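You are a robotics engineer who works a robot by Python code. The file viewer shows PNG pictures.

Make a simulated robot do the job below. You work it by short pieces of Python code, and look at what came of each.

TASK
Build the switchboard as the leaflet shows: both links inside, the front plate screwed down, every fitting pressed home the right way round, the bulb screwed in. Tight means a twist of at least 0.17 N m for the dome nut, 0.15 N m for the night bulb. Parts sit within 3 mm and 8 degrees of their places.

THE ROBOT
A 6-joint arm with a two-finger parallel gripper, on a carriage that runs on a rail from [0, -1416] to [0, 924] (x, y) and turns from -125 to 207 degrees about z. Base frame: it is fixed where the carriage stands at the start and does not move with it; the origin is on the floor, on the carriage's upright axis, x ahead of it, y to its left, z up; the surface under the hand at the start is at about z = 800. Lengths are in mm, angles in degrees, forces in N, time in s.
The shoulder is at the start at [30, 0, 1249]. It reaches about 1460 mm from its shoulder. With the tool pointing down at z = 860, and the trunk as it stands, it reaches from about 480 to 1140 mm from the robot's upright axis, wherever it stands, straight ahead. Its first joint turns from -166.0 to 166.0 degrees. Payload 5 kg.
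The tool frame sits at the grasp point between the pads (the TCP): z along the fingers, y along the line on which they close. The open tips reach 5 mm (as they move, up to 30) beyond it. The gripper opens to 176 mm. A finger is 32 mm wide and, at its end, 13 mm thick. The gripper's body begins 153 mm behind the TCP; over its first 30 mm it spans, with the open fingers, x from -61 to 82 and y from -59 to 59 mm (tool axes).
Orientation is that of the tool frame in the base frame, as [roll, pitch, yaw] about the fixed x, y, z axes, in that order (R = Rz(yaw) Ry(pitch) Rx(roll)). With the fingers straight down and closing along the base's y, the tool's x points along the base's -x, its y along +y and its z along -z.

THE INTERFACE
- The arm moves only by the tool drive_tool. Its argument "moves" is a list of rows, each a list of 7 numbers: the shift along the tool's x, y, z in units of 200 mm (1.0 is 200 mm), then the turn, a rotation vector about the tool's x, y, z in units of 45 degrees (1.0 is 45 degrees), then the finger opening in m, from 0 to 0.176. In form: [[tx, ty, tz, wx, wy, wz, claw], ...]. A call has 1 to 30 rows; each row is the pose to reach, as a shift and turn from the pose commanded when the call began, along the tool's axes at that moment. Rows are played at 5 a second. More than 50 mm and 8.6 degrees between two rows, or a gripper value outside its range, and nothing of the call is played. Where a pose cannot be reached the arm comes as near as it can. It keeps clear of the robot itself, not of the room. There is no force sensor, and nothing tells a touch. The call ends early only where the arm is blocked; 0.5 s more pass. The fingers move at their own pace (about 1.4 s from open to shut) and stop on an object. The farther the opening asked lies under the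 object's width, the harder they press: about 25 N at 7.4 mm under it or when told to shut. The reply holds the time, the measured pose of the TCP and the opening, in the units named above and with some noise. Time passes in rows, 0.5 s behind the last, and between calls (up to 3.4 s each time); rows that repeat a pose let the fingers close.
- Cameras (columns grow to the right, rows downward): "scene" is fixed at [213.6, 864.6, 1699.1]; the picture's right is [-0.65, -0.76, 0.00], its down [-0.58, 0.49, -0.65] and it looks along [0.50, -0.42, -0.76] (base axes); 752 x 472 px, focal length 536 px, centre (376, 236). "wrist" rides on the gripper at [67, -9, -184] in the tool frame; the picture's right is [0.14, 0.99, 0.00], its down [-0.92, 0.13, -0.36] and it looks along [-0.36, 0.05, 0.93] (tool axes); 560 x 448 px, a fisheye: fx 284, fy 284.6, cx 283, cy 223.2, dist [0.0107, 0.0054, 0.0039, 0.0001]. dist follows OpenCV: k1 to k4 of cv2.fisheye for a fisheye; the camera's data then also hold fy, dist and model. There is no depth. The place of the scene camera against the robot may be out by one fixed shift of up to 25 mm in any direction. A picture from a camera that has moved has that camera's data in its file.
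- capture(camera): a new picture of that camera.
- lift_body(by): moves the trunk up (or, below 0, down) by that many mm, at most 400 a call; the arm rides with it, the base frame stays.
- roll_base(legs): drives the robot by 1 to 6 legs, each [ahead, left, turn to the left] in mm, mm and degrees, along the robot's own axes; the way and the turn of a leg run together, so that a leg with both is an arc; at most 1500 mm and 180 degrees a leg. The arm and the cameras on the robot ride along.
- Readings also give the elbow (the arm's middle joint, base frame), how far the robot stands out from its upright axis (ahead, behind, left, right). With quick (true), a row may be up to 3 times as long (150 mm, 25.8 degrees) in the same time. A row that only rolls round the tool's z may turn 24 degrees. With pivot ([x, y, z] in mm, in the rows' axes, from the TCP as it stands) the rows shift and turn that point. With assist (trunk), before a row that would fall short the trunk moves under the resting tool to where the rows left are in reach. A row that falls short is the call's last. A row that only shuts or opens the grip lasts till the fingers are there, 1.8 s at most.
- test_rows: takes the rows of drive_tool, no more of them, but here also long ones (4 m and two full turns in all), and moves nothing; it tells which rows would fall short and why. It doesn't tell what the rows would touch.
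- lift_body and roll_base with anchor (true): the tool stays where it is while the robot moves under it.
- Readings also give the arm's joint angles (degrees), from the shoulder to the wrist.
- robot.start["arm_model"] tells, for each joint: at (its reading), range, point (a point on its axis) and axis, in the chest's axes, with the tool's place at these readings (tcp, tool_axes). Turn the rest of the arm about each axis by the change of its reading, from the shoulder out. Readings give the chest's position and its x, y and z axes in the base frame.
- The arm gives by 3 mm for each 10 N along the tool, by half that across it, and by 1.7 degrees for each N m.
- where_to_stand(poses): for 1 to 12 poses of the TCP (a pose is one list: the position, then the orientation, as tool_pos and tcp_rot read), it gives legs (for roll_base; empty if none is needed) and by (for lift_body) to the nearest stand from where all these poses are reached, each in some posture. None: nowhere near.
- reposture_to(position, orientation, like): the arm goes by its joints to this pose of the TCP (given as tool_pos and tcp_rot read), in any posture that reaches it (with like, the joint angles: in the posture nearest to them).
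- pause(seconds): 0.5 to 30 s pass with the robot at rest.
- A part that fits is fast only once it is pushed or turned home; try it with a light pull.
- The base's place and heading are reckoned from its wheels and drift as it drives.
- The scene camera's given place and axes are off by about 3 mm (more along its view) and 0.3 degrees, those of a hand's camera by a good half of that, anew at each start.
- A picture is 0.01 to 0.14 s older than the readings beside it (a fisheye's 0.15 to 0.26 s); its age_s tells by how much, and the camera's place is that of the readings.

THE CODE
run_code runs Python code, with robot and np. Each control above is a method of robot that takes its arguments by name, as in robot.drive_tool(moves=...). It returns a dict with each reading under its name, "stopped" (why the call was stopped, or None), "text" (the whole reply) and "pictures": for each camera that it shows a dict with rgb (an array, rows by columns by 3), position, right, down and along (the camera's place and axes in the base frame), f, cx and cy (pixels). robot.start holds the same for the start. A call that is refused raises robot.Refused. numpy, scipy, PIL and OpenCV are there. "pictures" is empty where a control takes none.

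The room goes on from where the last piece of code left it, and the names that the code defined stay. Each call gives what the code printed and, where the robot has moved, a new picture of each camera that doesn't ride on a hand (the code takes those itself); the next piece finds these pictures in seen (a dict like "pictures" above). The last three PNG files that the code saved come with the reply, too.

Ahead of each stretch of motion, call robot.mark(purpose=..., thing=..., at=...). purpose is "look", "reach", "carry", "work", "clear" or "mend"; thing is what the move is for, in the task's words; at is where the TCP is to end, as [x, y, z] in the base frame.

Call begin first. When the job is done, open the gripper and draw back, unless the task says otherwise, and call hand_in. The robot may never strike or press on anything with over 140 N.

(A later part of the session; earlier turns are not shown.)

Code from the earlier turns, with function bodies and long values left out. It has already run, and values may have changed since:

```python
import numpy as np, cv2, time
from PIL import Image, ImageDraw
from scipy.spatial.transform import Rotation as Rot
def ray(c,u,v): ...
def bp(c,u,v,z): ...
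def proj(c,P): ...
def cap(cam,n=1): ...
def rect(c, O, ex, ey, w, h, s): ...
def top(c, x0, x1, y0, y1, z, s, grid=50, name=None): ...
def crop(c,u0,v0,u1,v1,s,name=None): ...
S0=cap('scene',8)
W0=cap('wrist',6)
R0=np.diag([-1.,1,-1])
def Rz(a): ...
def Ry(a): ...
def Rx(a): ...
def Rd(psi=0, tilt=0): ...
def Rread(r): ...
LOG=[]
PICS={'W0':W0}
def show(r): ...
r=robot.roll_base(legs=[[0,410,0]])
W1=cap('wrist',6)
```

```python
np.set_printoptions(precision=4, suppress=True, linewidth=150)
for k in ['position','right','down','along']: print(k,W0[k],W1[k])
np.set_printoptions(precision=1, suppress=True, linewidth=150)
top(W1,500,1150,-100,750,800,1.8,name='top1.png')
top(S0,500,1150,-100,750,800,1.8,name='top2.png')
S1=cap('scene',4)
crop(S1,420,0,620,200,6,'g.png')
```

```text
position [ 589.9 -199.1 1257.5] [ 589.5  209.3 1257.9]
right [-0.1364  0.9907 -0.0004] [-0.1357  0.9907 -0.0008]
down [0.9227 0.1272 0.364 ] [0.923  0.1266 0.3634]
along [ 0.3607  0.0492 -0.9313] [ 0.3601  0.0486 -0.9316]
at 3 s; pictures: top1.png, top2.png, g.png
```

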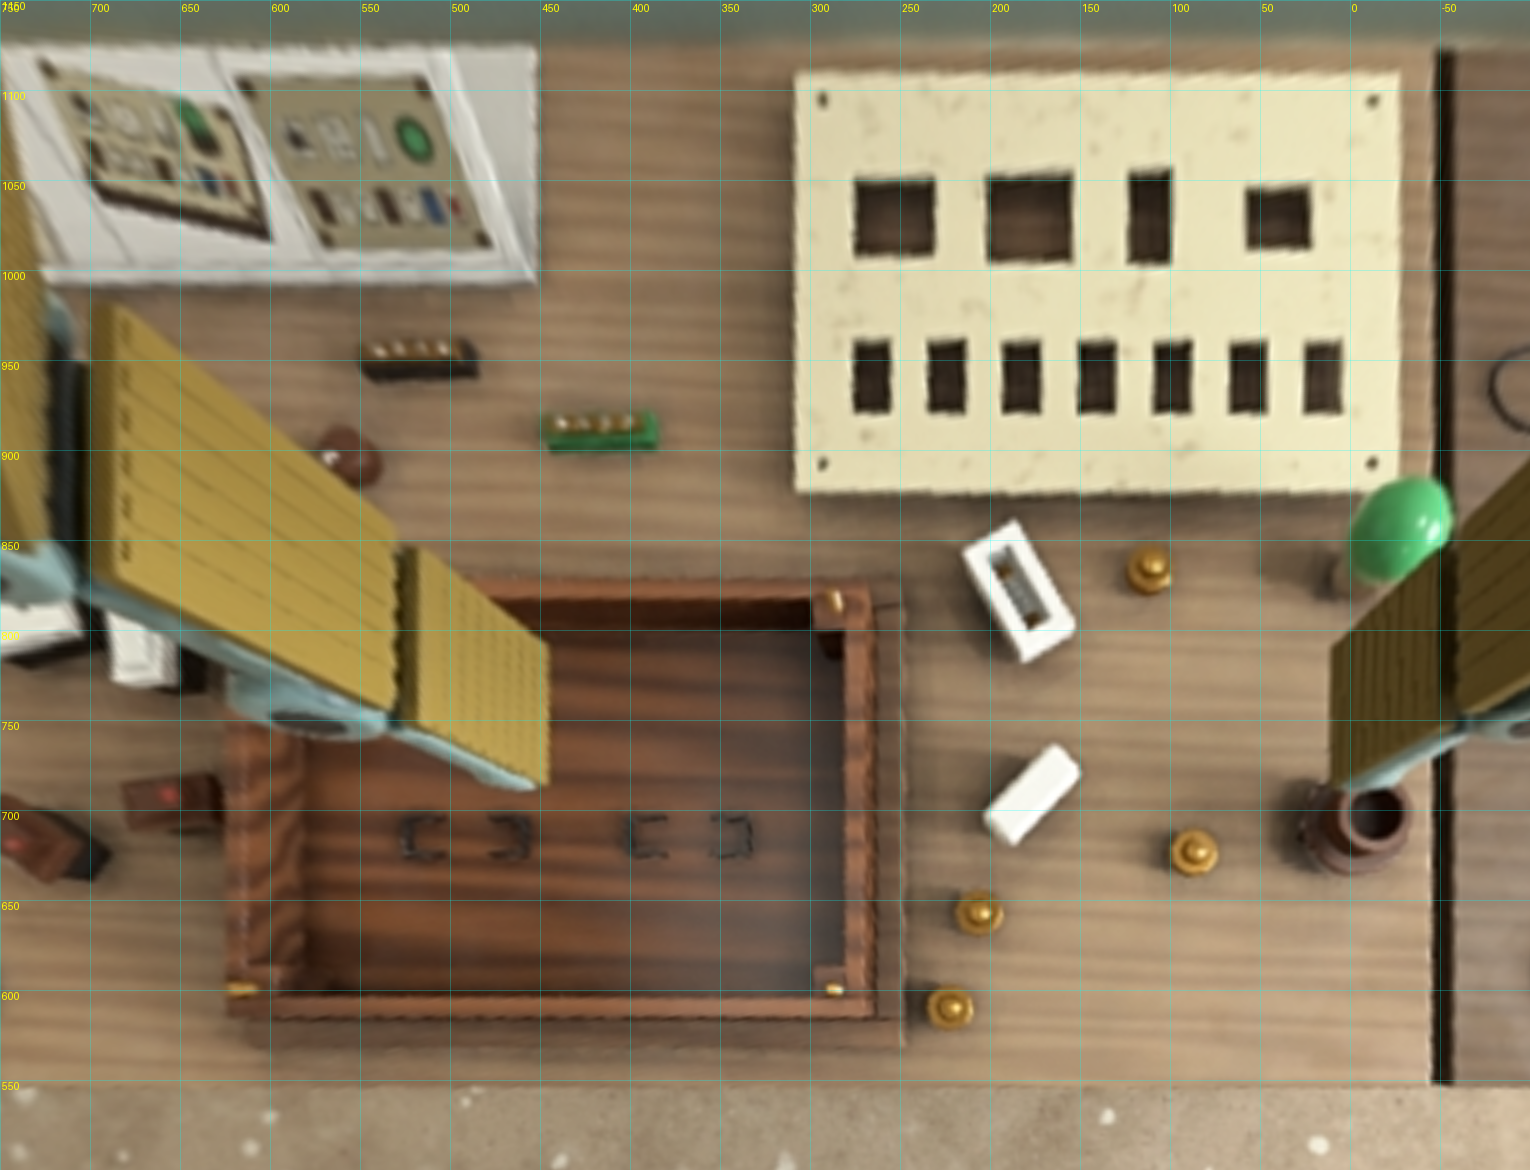

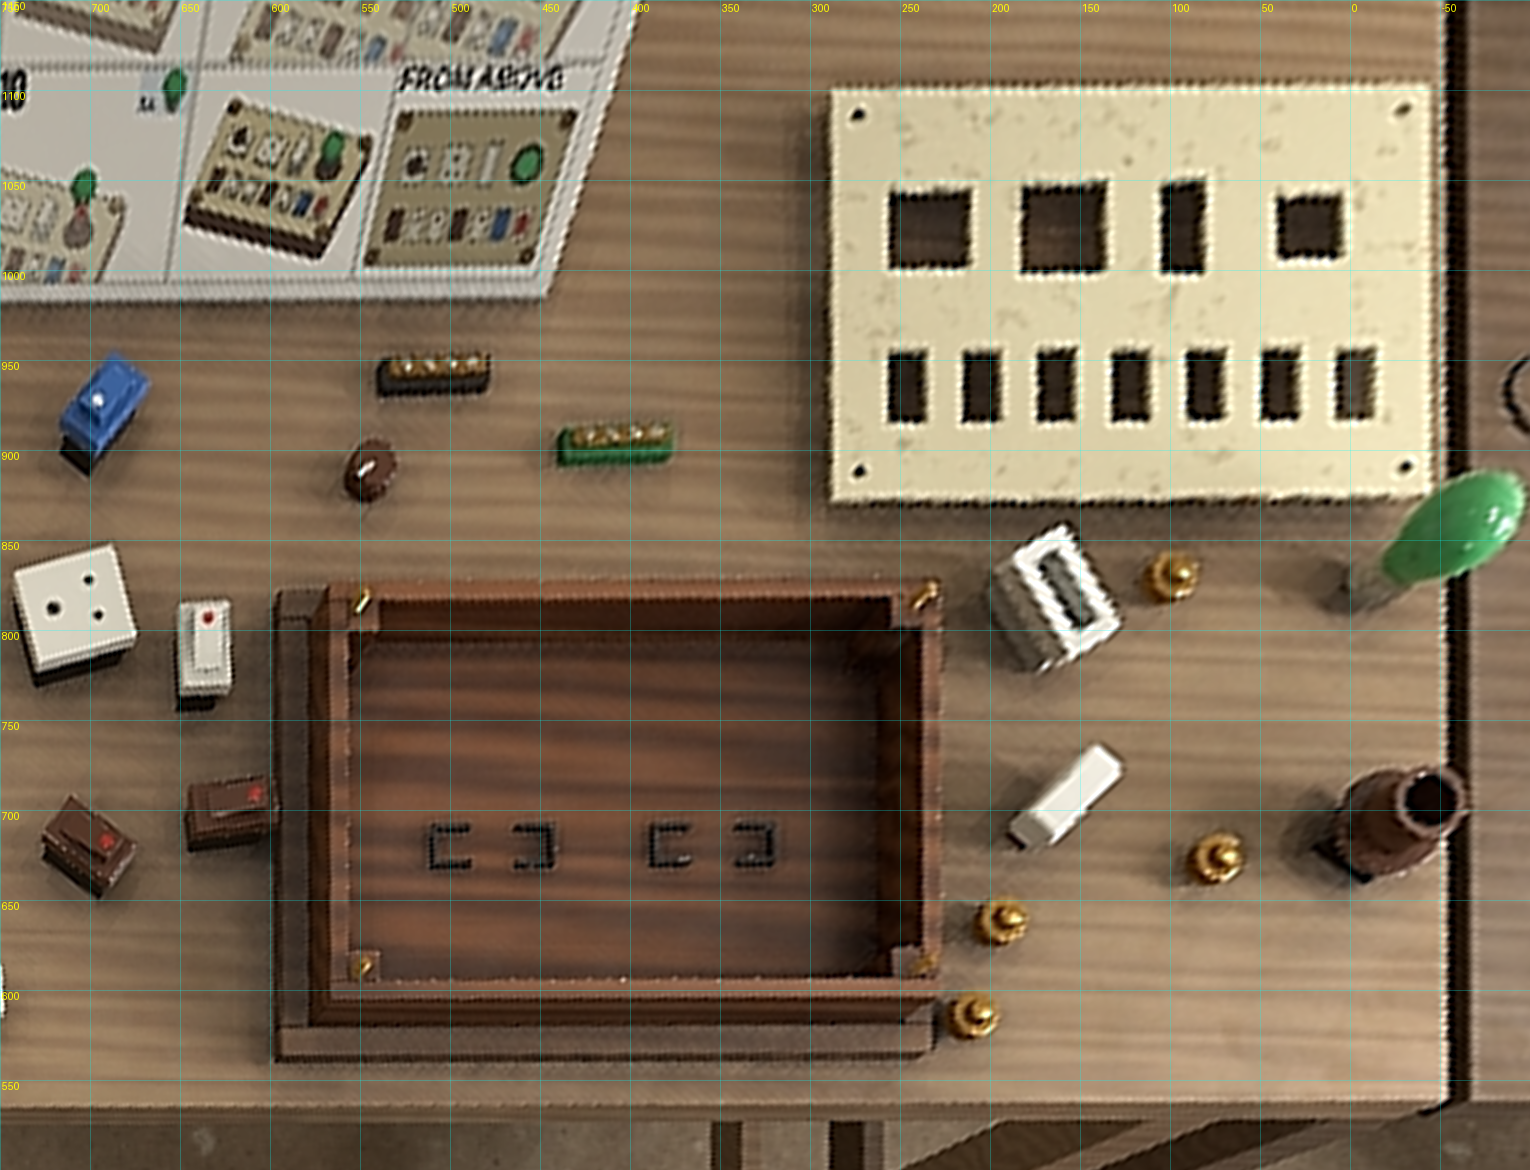

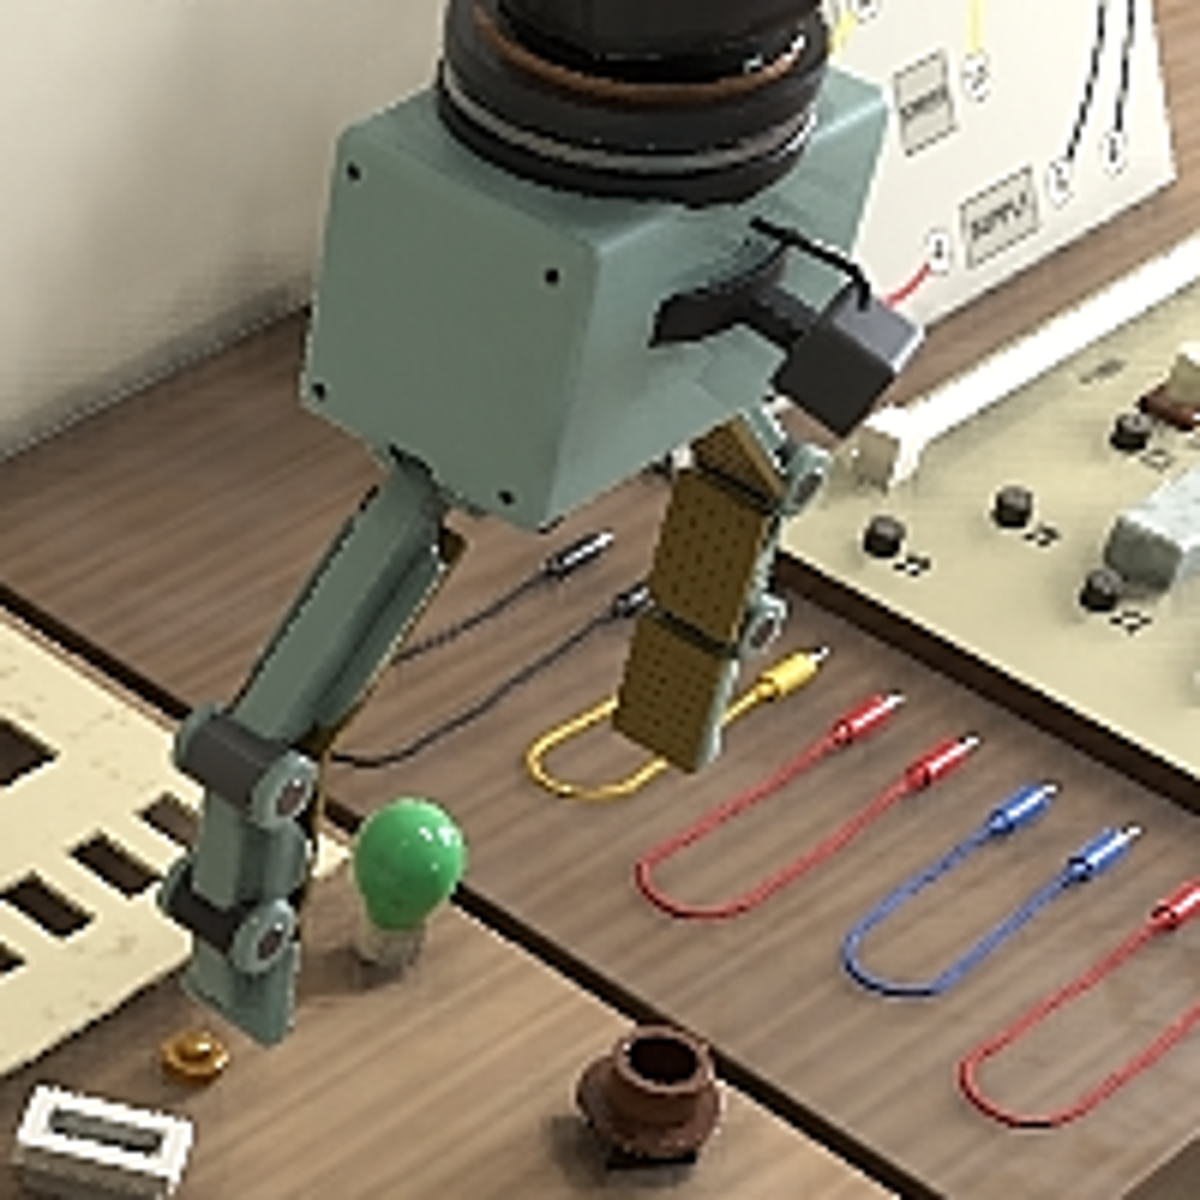

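```python
def RS(s): return Rz(s[3])@Rot.from_rotvec(np.radians([s[4],s[5],0])).as_matrix()@R0
CMD=np.array([656.2,218.6,1074.2,0,0,0.]); GAP=176.
def wp(x,y,z,psi=None,gap=None,r=0,v=46,a=0,b=0): return dict(s=[x,y,z,psi,a,b],gap=gap,r=r,v=v)
def plan(wps,acc=0.45,wmax=8.3):
    S=[CMD.copy()];G=[];V=[];Rr=[];g=GAP
    for w in wps:
        s=list(w['s'])
        for i in range(6):
            if s[i] is None: s[i]=S[-1][i]
        S.append(np.array(s,float)); g=g if w['gap'] is None else w['gap']; G.append(g); V.append(w['v']); Rr.append(w['r'])
    n=len(wps); L=[max(np.linalg.norm(S[i+1][:3]-S[i][:3]),1e-6) for i in range(n)]
    fo=[min(Rr[i]/L[i],.5 if i>0 else .95) if i<n-1 else 0 for i in range(n)]
    fi=[0]+[min(Rr[i-1]/L[i],.5 if i<n-1 else .95) for i in range(1,n)]
    P=[S[0]];seg=[0];vv=[V[0]];stop=[0]
    for i in range(n):
        A=S[i]+(S[i+1]-S[i])*fi[i];B=S[i+1]+(S[i]-S[i+1])*fo[i]
        for t in np.linspace(0,1,121)[1:]: P.append(A+(B-A)*t);seg.append(i);vv.append(V[i])
        if i<n-1 and Rr[i]>0:
            C=S[i+1]+(S[i+2]-S[i+1])*fi[i+1]
            for t in np.linspace(0,1,81)[1:]:
                P.append((1-t)**2*B+2*t*(1-t)*S[i+1]+t*t*C);seg.append(i if t<.5 else i+1);vv.append(V[i]*(1-t)+V[i+1]*t)
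        elif i<n-1 and Rr[i]==0: stop.append(len(P)-1)
    P=np.array(P);stop.append(len(P)-1);vv=np.array(vv,float)
    d=np.diff(P,axis=0); dp=np.linalg.norm(d[:,:3],axis=1); da=np.linalg.norm(d[:,3:],axis=1)
    ds=np.maximum(np.maximum(dp/46,da/wmax),1e-9)
    lim=np.minimum(1,np.where(dp>1e-9,vv[1:]*ds/np.maximum(dp,1e-9),1))
    u=np.r_[lim[0],lim]
    for k in stop: u[k]=min(u[k],.04)
    for k in range(len(ds)): u[k+1]=min(u[k+1],np.sqrt(u[k]**2+2*acc*ds[k]))
    for k in range(len(ds)-1,-1,-1): u[k]=min(u[k],np.sqrt(u[k+1]**2+2*acc*ds[k]))
    T=np.r_[0,np.cumsum(2*ds/(u[1:]+u[:-1]))]
    out=[]
    for a,b in zip(stop[:-1],stop[1:]):
        N=max(1,int(np.ceil(T[b]-T[a]-.05)))
        for t in np.linspace(T[a],T[b],N+1)[1:]:
            k=int(np.clip(np.searchsorted(T,t-1e-9),a+1,b))
            out.append((np.array([np.interp(t,T,P[:,j]) for j in range(6)]),G[seg[k]]))
    return out
def rows_of(st,base=None):
    base=CMD if base is None else base
    Rb=RS(base); rows=[]
    for s,g in st:
        t=Rb.T@(s[:3]-base[:3])/200
        if abs(s[4]-base[4])+abs(s[5]-base[5])+abs(s[4])+abs(s[5])<1e-9: w=np.array([0,0,-(s[3]-base[3])/45.])
        else: w=np.degrees(Rot.from_matrix(Rb.T@RS(s)).as_rotvec())/45
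        rows.append([float(x) for x in t]+[float(x) for x in w]+[float(g)/1000])
    return rows
def play(st,quiet=False,**kw):
    global CMD,GAP,LAST
    nch=int(np.ceil(len(st)/30)); m=int(np.ceil(len(st)/nch))
    for i in range(0,len(st),m):
        ch=st[i:i+m]
        r=robot.drive_tool(moves=rows_of(ch),**kw)
        CMD=ch[-1][0].copy(); GAP=ch[-1][1]; LAST=r
        LOG.append((CMD.copy(),GAP,{k:v for k,v in r.items() if k!='pictures'}))
        if r['stopped']: print('STOPPED',r['text']); raise RuntimeError('stopped')
    e=np.array(r['tool_pos'])-CMD[:3]; er=np.degrees(Rot.from_matrix(Rread(r)@RS(CMD).T).as_rotvec())
    if not quiet: print('rows',len(st),'t',r['clock'],'cmd',CMD,'err',e,'rot err',er,'gap',r['finger_gap'],'J',r['joint angles'],'chest z',r['chest position'][2])
    return r
def go(*wps,hold=0,**kw):
    st=plan(wps,**kw); st+=[st[-1]]*hold
    return play(st)
def test(*wps):
    st=plan(wps); print(len(st),'rows'); k=int(np.ceil(len(st)/30)); print(robot.test_rows(moves=rows_of(st[::-1][::k][::-1]))['text'])
def grip(g): return play([(CMD.copy(),g)])
def look(name,n=6):
    c=cap('wrist',n); c['cmd']=CMD.copy(); c['gap']=LAST['finger_gap']; c['tp']=np.array(LAST['tool_pos']); c['tr']=Rread(LAST); PICS[name]=c; return c
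W1['cmd']=CMD.copy()
# mount of the wrist camera in the tool frame (first guess)
Mp=np.array([67,-9,-184.]); MR=R0.T@np.array([(W0[k]+W1[k])/2 for k in ['right','down','along']]).T
def camat(s,base=W1):
    c=dict(base); R=RS(s); c['position']=s[:3]+R@Mp; A=R@MR; c['right'],c['down'],c['along']=A.T; return c
sl=np.array([1020,635,972,0,0,-40.]); c=camat(sl)
LO=np.array([992,876,802.]); ley=np.array([0,-1,0.]); lup=np.array([.515,0,.857])
I=Image.fromarray(W1['rgb']).resize((1120,896)); d=ImageDraw.Draw(I)
for a in np.linspace(0,424,5):
    d.line([tuple(2*proj(c,LO+a*ley+b*lup)) for b in np.linspace(0,301,20)],fill='red')
for b in [10,95,180,265,301]:
    d.line([tuple(2*proj(c,LO+a*ley+b*lup)) for a in np.linspace(0,424,20)],fill='red')
I.save('sim.png')
test(wp(1020,635,972,0,b=-40))
```

```text
15 rows
every row is in reach
at 3 s; pictures: scene, sim.png
```

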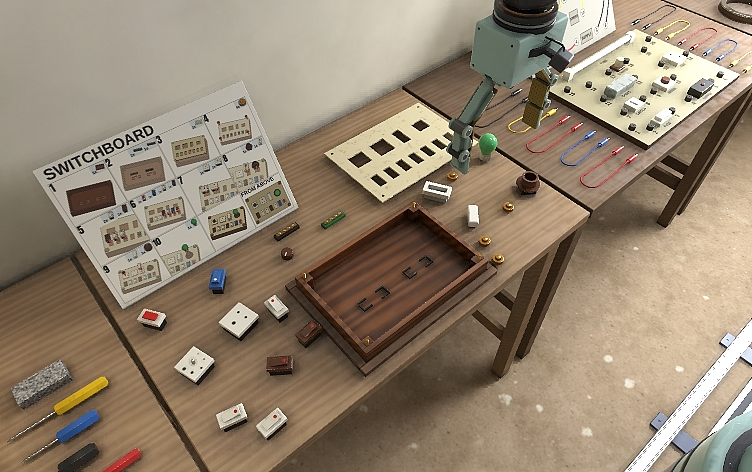

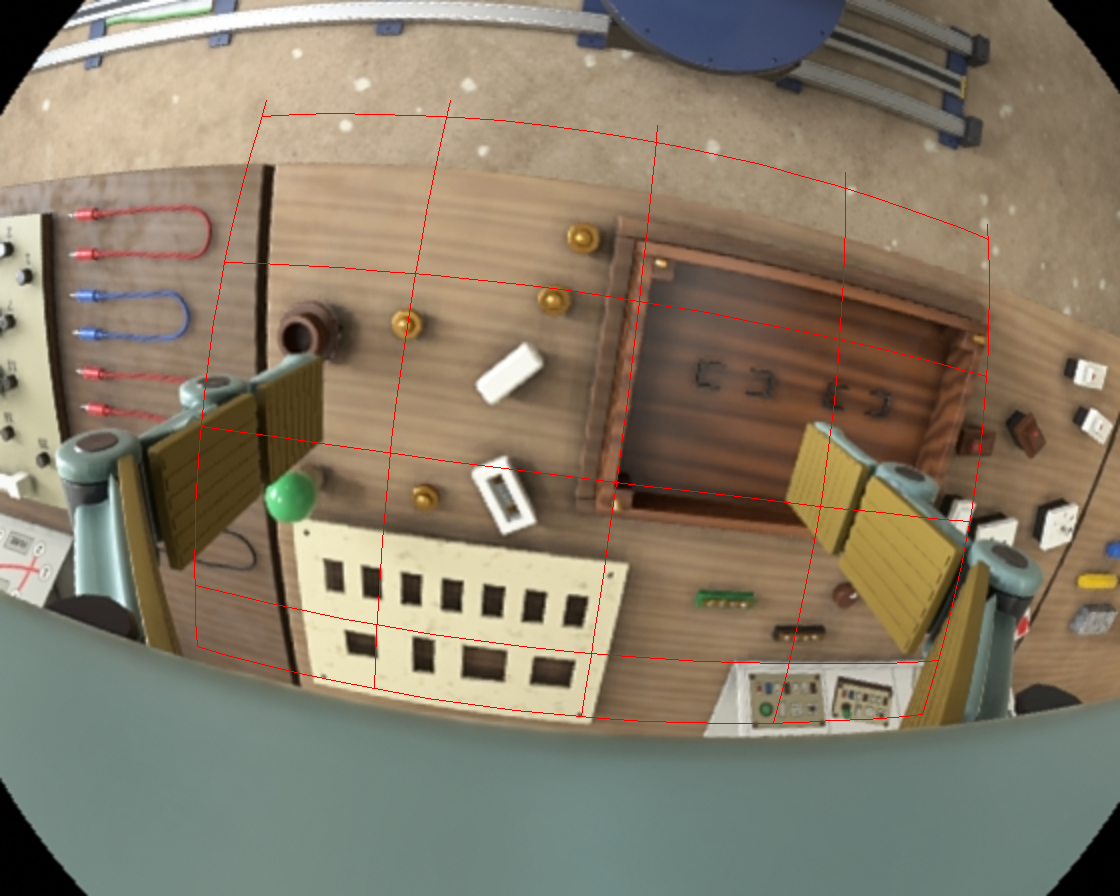

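```python
robot.mark(purpose='look',thing='leaflet',at=[1018,645,975])
go(wp(1018,645,975,0,b=-40))
W2=look('W2',10)
im=rect(W2,LO+301*lup+np.array([0,8,0]),ley,-lup,440,305,3.5); Image.fromarray(im).save('leaf.png')
crop(W2,0,0,560,448,2.6,'w.png')
```

```text
rows 15 t 7.5 cmd [1018.  645.  975.    0.    0.  -40.] err [-0.6 -1.7  0.3] rot err [-0.2  0.4 -0. ] gap 175.9 J [-16.9, 51.7, 0.0, 98.5, -127.9, 13.7, 141.7] chest z 1249.2
at 7 s; pictures: scene, leaf.png, w.png
```

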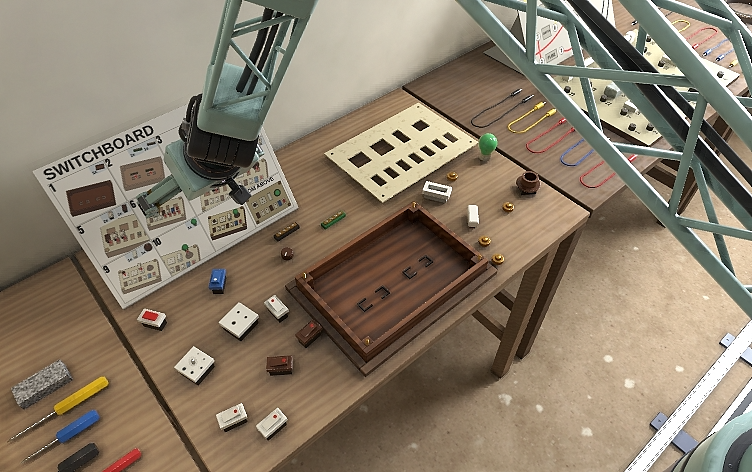

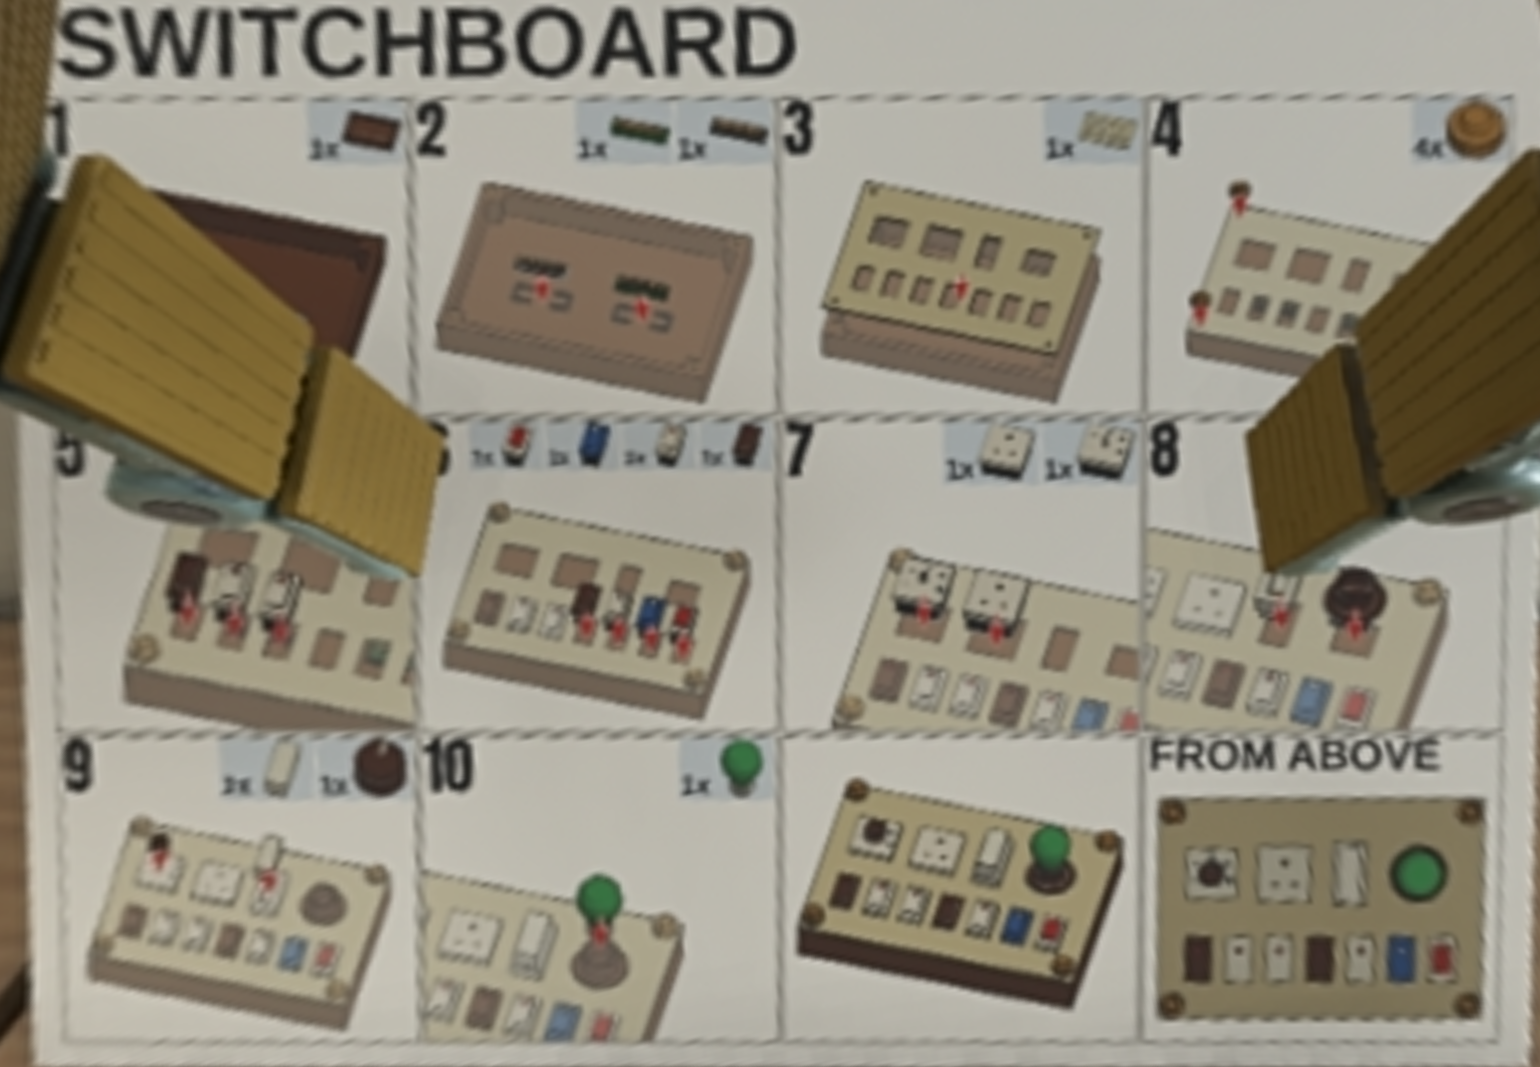

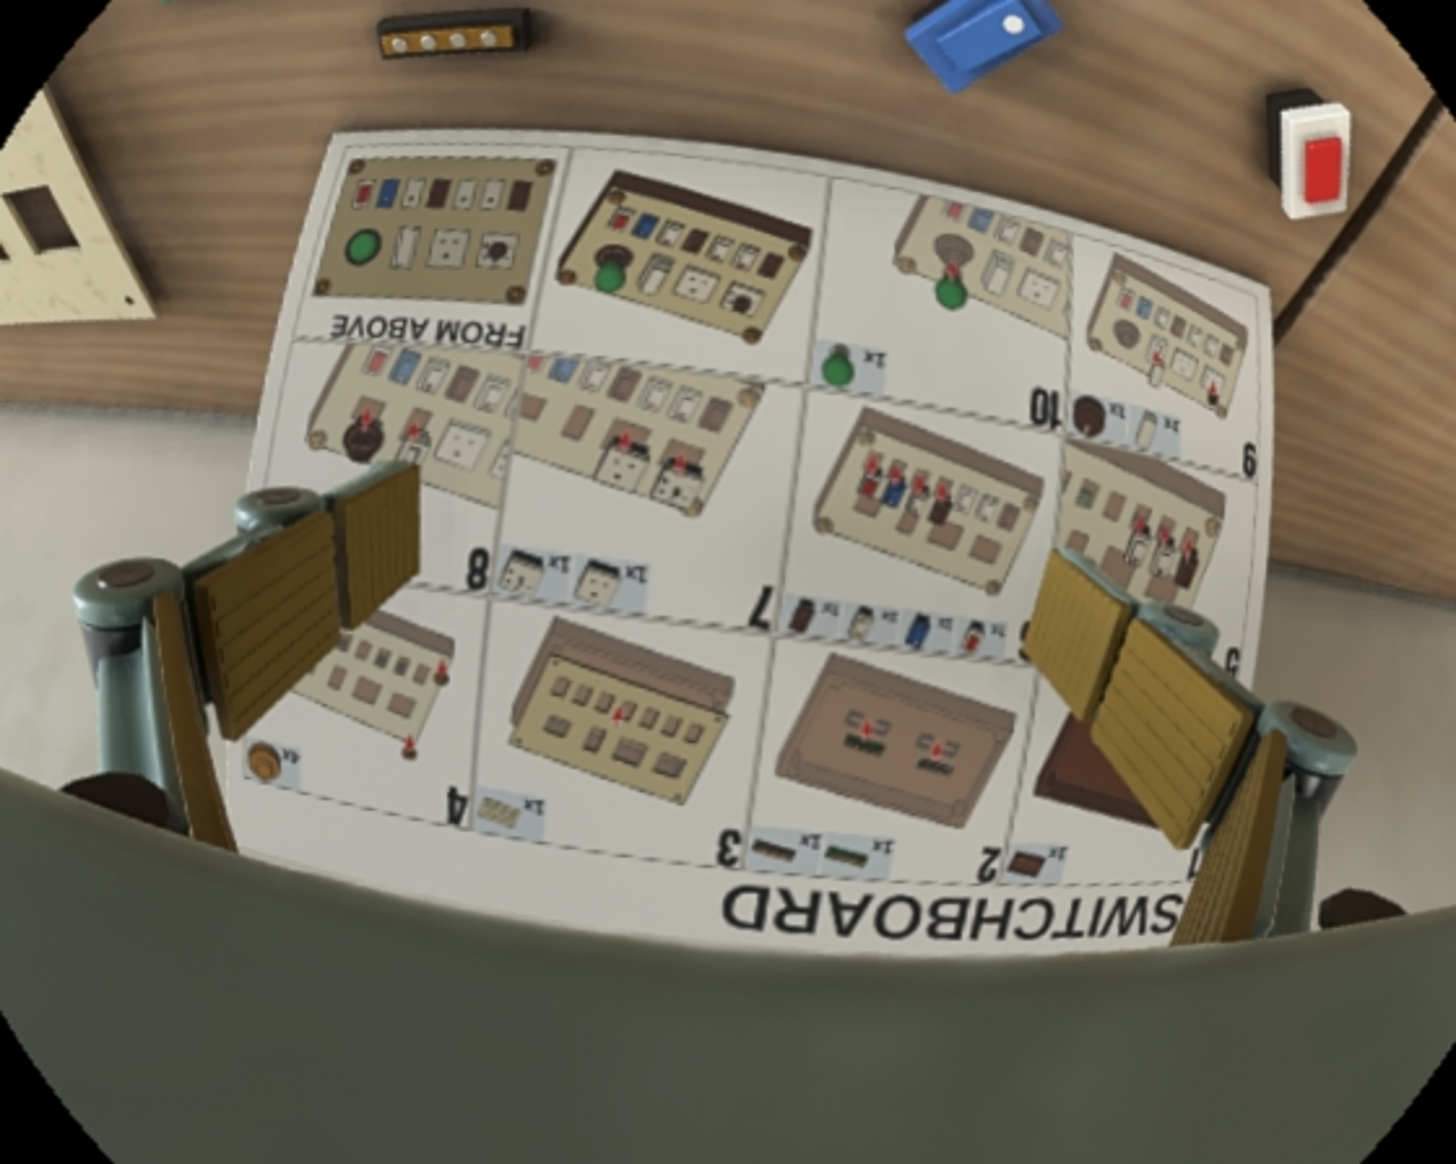

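```python
W2=look('W2',24)
def leafzoom(c,a0,b0,w,h,s,name,gain=1.25):
    im=rect(c,LO+(301-b0)*lup+np.array([0,8,0])+a0*ley,ley,-lup,w,h,s).astype(float)
    im=im+1.0*(im-cv2.GaussianBlur(im,(0,0),s*1.0))
    Image.fromarray(np.clip(im*gain,0,255).astype(np.uint8)).save(name)
leafzoom(W2,222,208,210,92,7.5,'l1.png')
leafzoom(W2,118,25,110,95,10,'l2.png')
leafzoom(W2,222,118,210,92,7.5,'l3.png')
```

```text
at 7 s; pictures: l1.png, l2.png, l3.png
```

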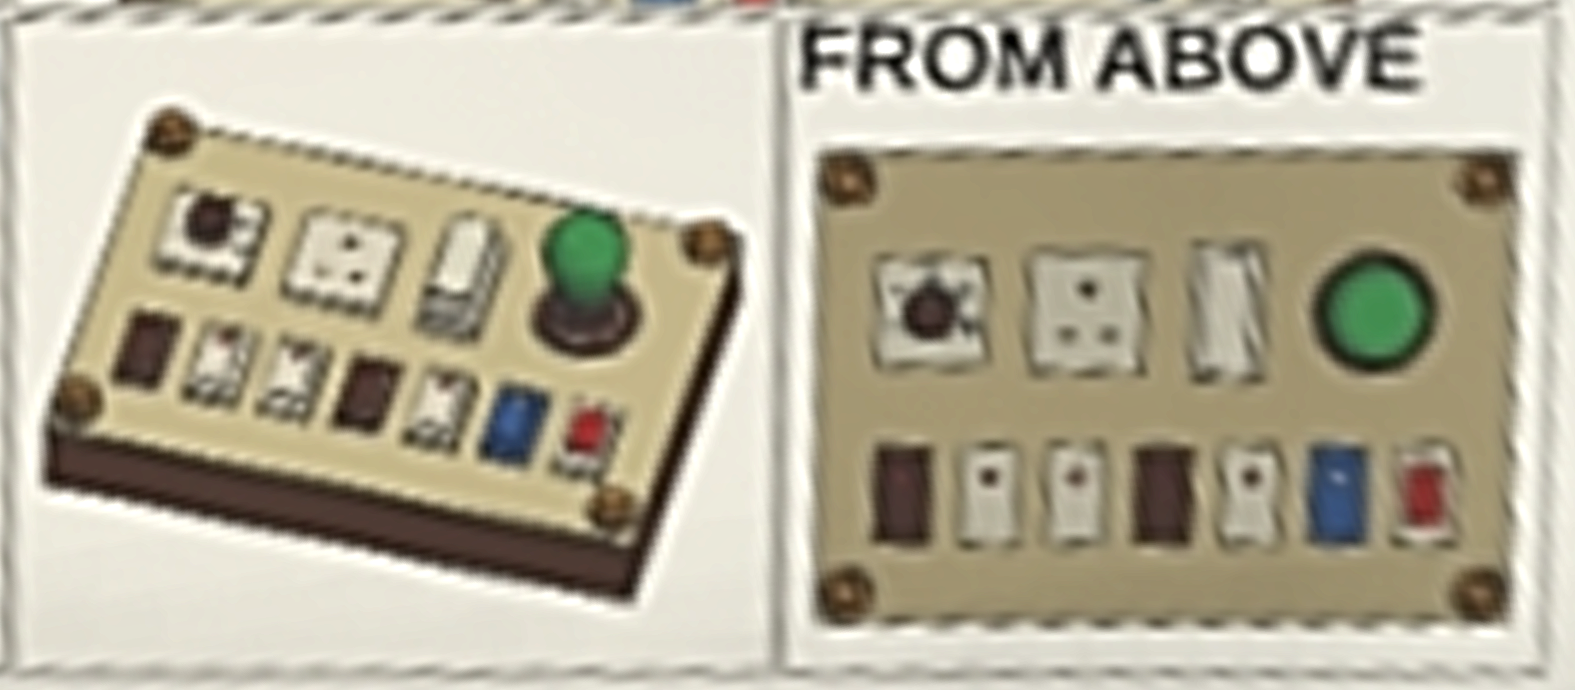

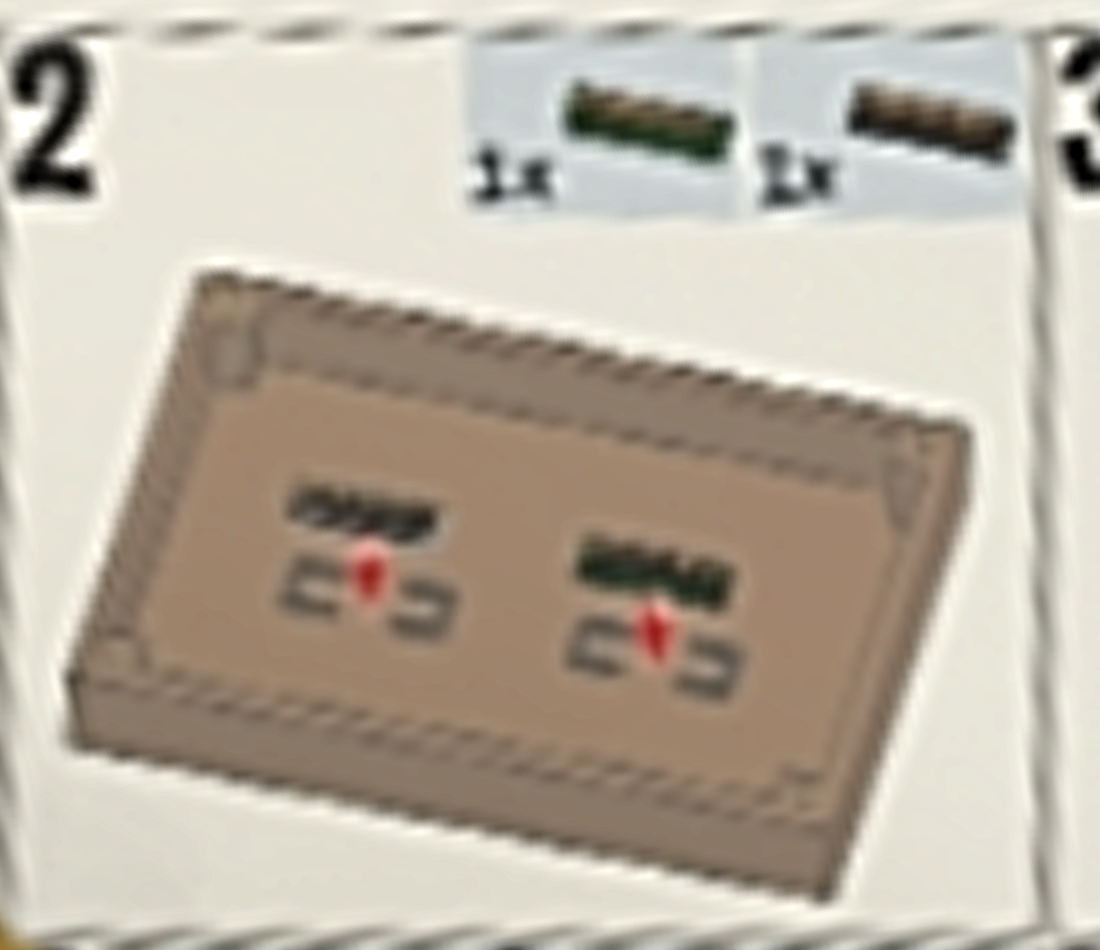

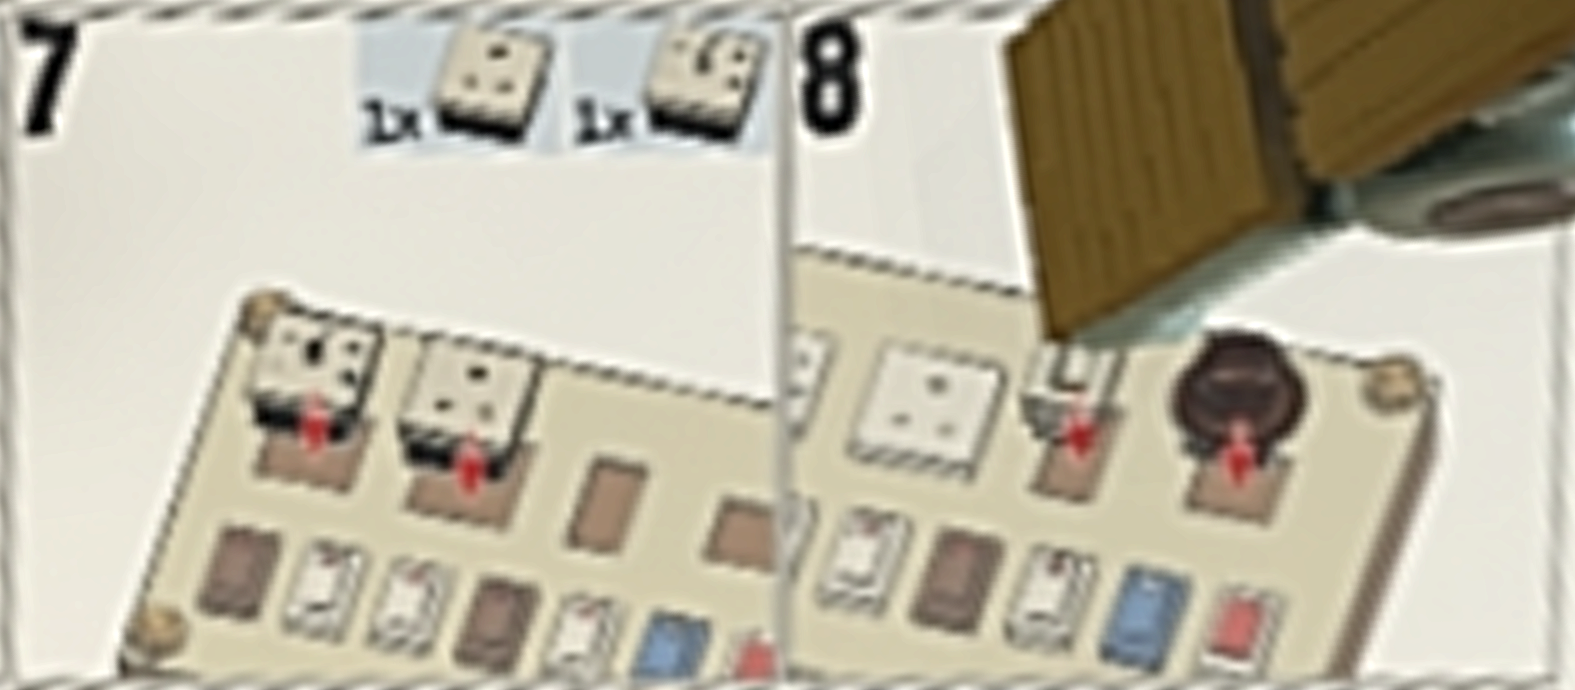

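```python
leafzoom(W2,332,232,45,30,28,'l1.png',1.5)
leafzoom(W2,10,208,110,70,12,'l2.png',1.4)
leafzoom(W2,232,222,50,35,26,'l3.png',1.4)
AM=robot.start['arm_model']; JI=[0,1,3,4,5,6]
CH=np.array([0,409.8,1249.])
def fk(q):
    R=np.array(AM['tool_axes']).T.copy(); p=np.array(AM['tcp'],float)
    for k in range(5,-1,-1):
        j=JI[k]; ax=np.array(AM['axis'][j]); ax=ax/np.linalg.norm(ax); o=np.array(AM['point'][j])
        Q=Rot.from_rotvec(ax*np.radians(q[k]-AM['at'][j])).as_matrix(); p=o+Q@(p-o); R=Q@R
    return p+CH,R
def ik(s,q0):
    from scipy.optimize import least_squares
    Rt=RS(s)
    def f(q):
        p,R=fk(q); return np.r_[p-s[:3],300*Rot.from_matrix(R@Rt.T).as_rotvec()]
    return least_squares(f,q0).x
def qnow(): return np.array(LAST['joint angles'])[JI]
print(fk(qnow())[0],LAST['tool_pos'])
def joints(wps):
    q=qnow()
    for s,g in plan(wps):
        q=ik(s,q); print(s,q)
joints([wp(945,516,905,-90)])
```

```text
[1017.5  644.7  973.7] [1017.4, 643.3, 975.3]
[1016.4  642.1  973.4   -2.     0.   -39.1] [ -17.2   51.7   98.2 -121.3   14.   137.2]
[1012.   634.5  969.3   -7.3    0.   -36.7] [-17.7  52.   96.5 -99.7  14.9 120.6]
[1006.   623.7  963.5  -14.8    0.   -33.4] [-18.1  52.5  93.9 -75.7  18.  103.4]
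[999.8 612.9 957.6 -22.4   0.  -30.1] [-18.1  53.2  91.1 -59.   22.3  93.5]
[993.7 602.1 951.7 -29.9   0.  -26.7] [-17.7  54.1  88.2 -47.2  26.9  88.4]
[987.6 591.3 945.9 -37.5   0.  -23.4] [-17.1  54.9  85.5 -38.3  31.3  86.2]
[981.5 580.5 940.  -45.    0.  -20. ] [-16.1  55.8  83.  -31.2  35.3  85.8]
[975.4 569.7 934.1 -52.5   0.  -16.6] [-14.9  56.6  80.9 -25.   38.7  86.5]
[969.3 558.9 928.3 -60.1   0.  -13.3] [-13.4  57.2  79.4 -19.5  41.3  88. ]
[963.2 548.1 922.4 -67.6   0.   -9.9] [-11.9  57.6  78.5 -14.4  42.9  90. ]
[957.  537.3 916.5 -75.2   0.   -6.6] [-10.2  57.9  78.4  -9.6  43.6  92.2]
[951.  526.5 910.7 -82.7   0.   -3.3] [-8.4 57.9 79.  -4.8 43.2 94.5]
[946.6 518.9 906.6 -88.    0.   -0.9] [-7.1 57.8 79.9 -1.3 42.4 96.1]
[945. 516. 905. -90.   0.   0.] [-6.6 57.7 80.3  0.  41.9 96.6]
at 7 s; pictures: l1.png, l2.png, l3.png
```

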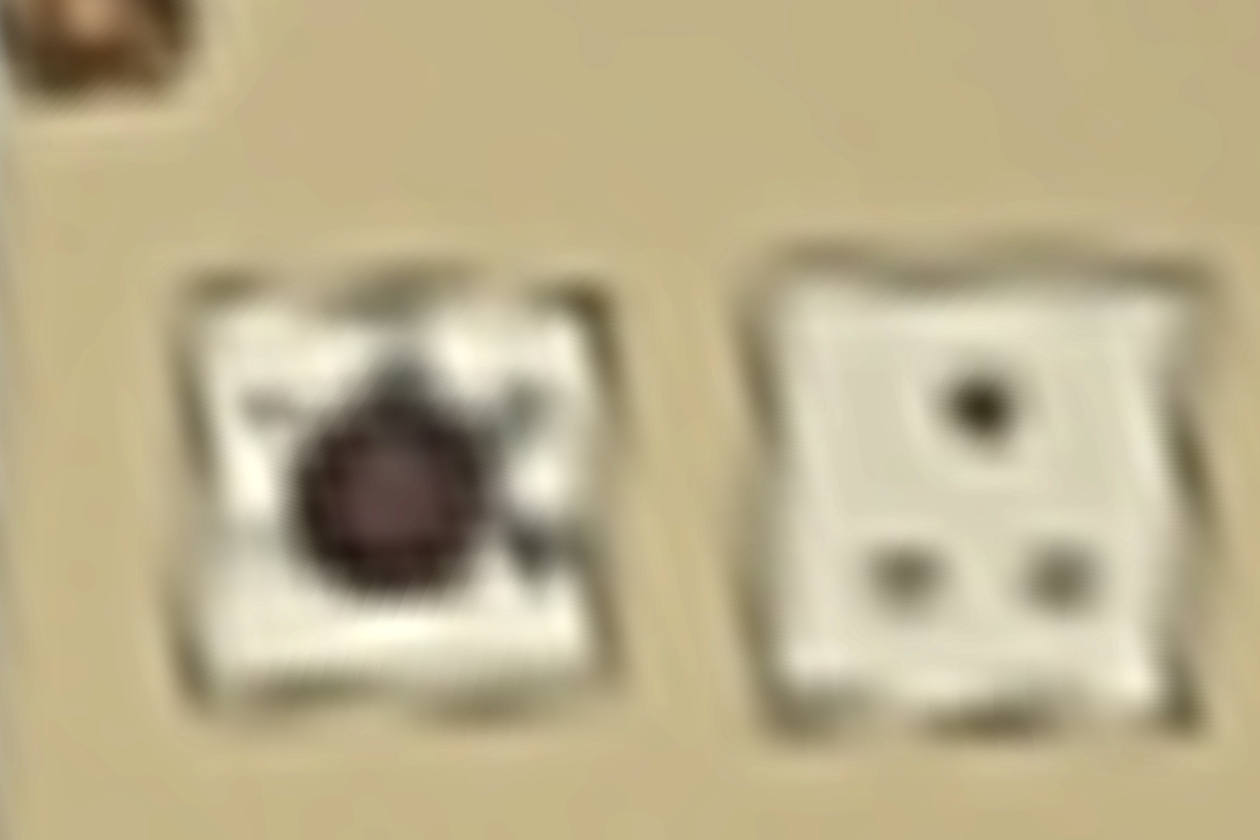

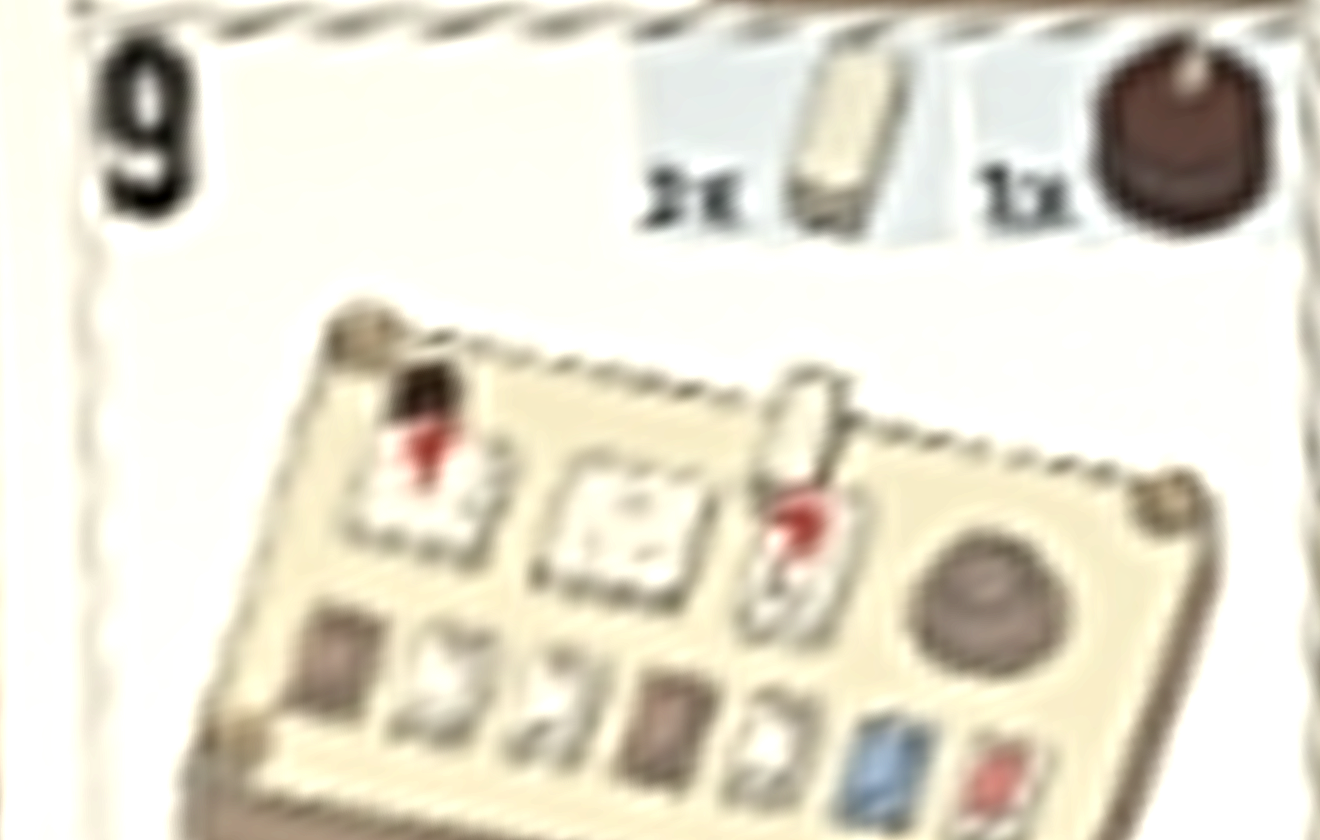

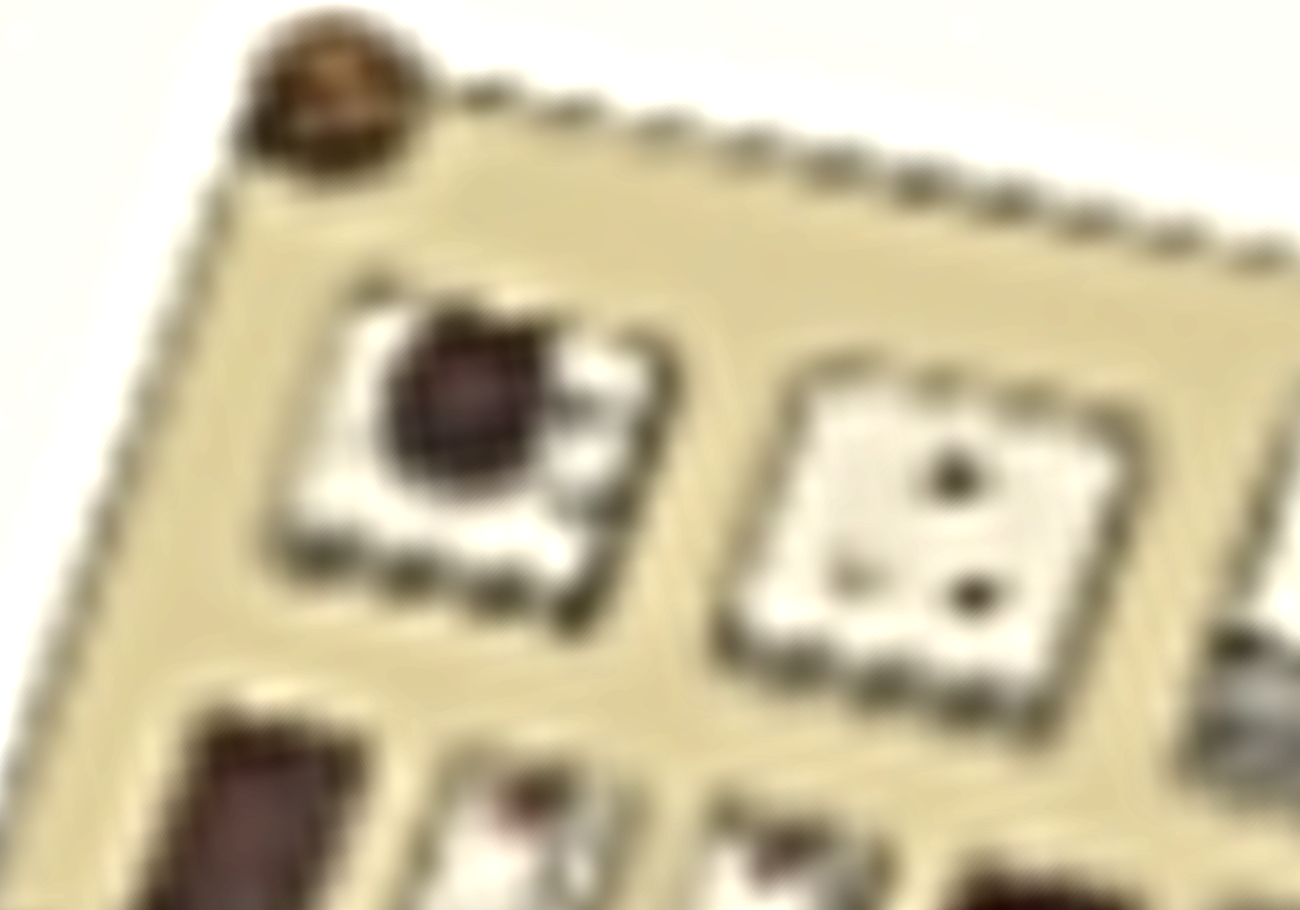

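```python
robot.mark(purpose='reach',thing='black link',at=[945,516,834])
go(wp(945,516,885,-90,gap=36))
W3=look('W3',8)
crop(W3,0,0,560,448,2.6,'w.png')
top(W3,860,1020,340,600,810,5.5,grid=10,name='top1.png')
```

```text
rows 14 t 11.1 cmd [945. 516. 885. -90.   0.   0.] err [0.1 0.9 0.5] rot err [-0.2  0.  -0.1] gap 36.5 J [-6.7, 59.0, 0.0, 80.3, -0.3, 40.7, 96.9] chest z 1249.2
at 11 s; pictures: scene, w.png, top1.png
```

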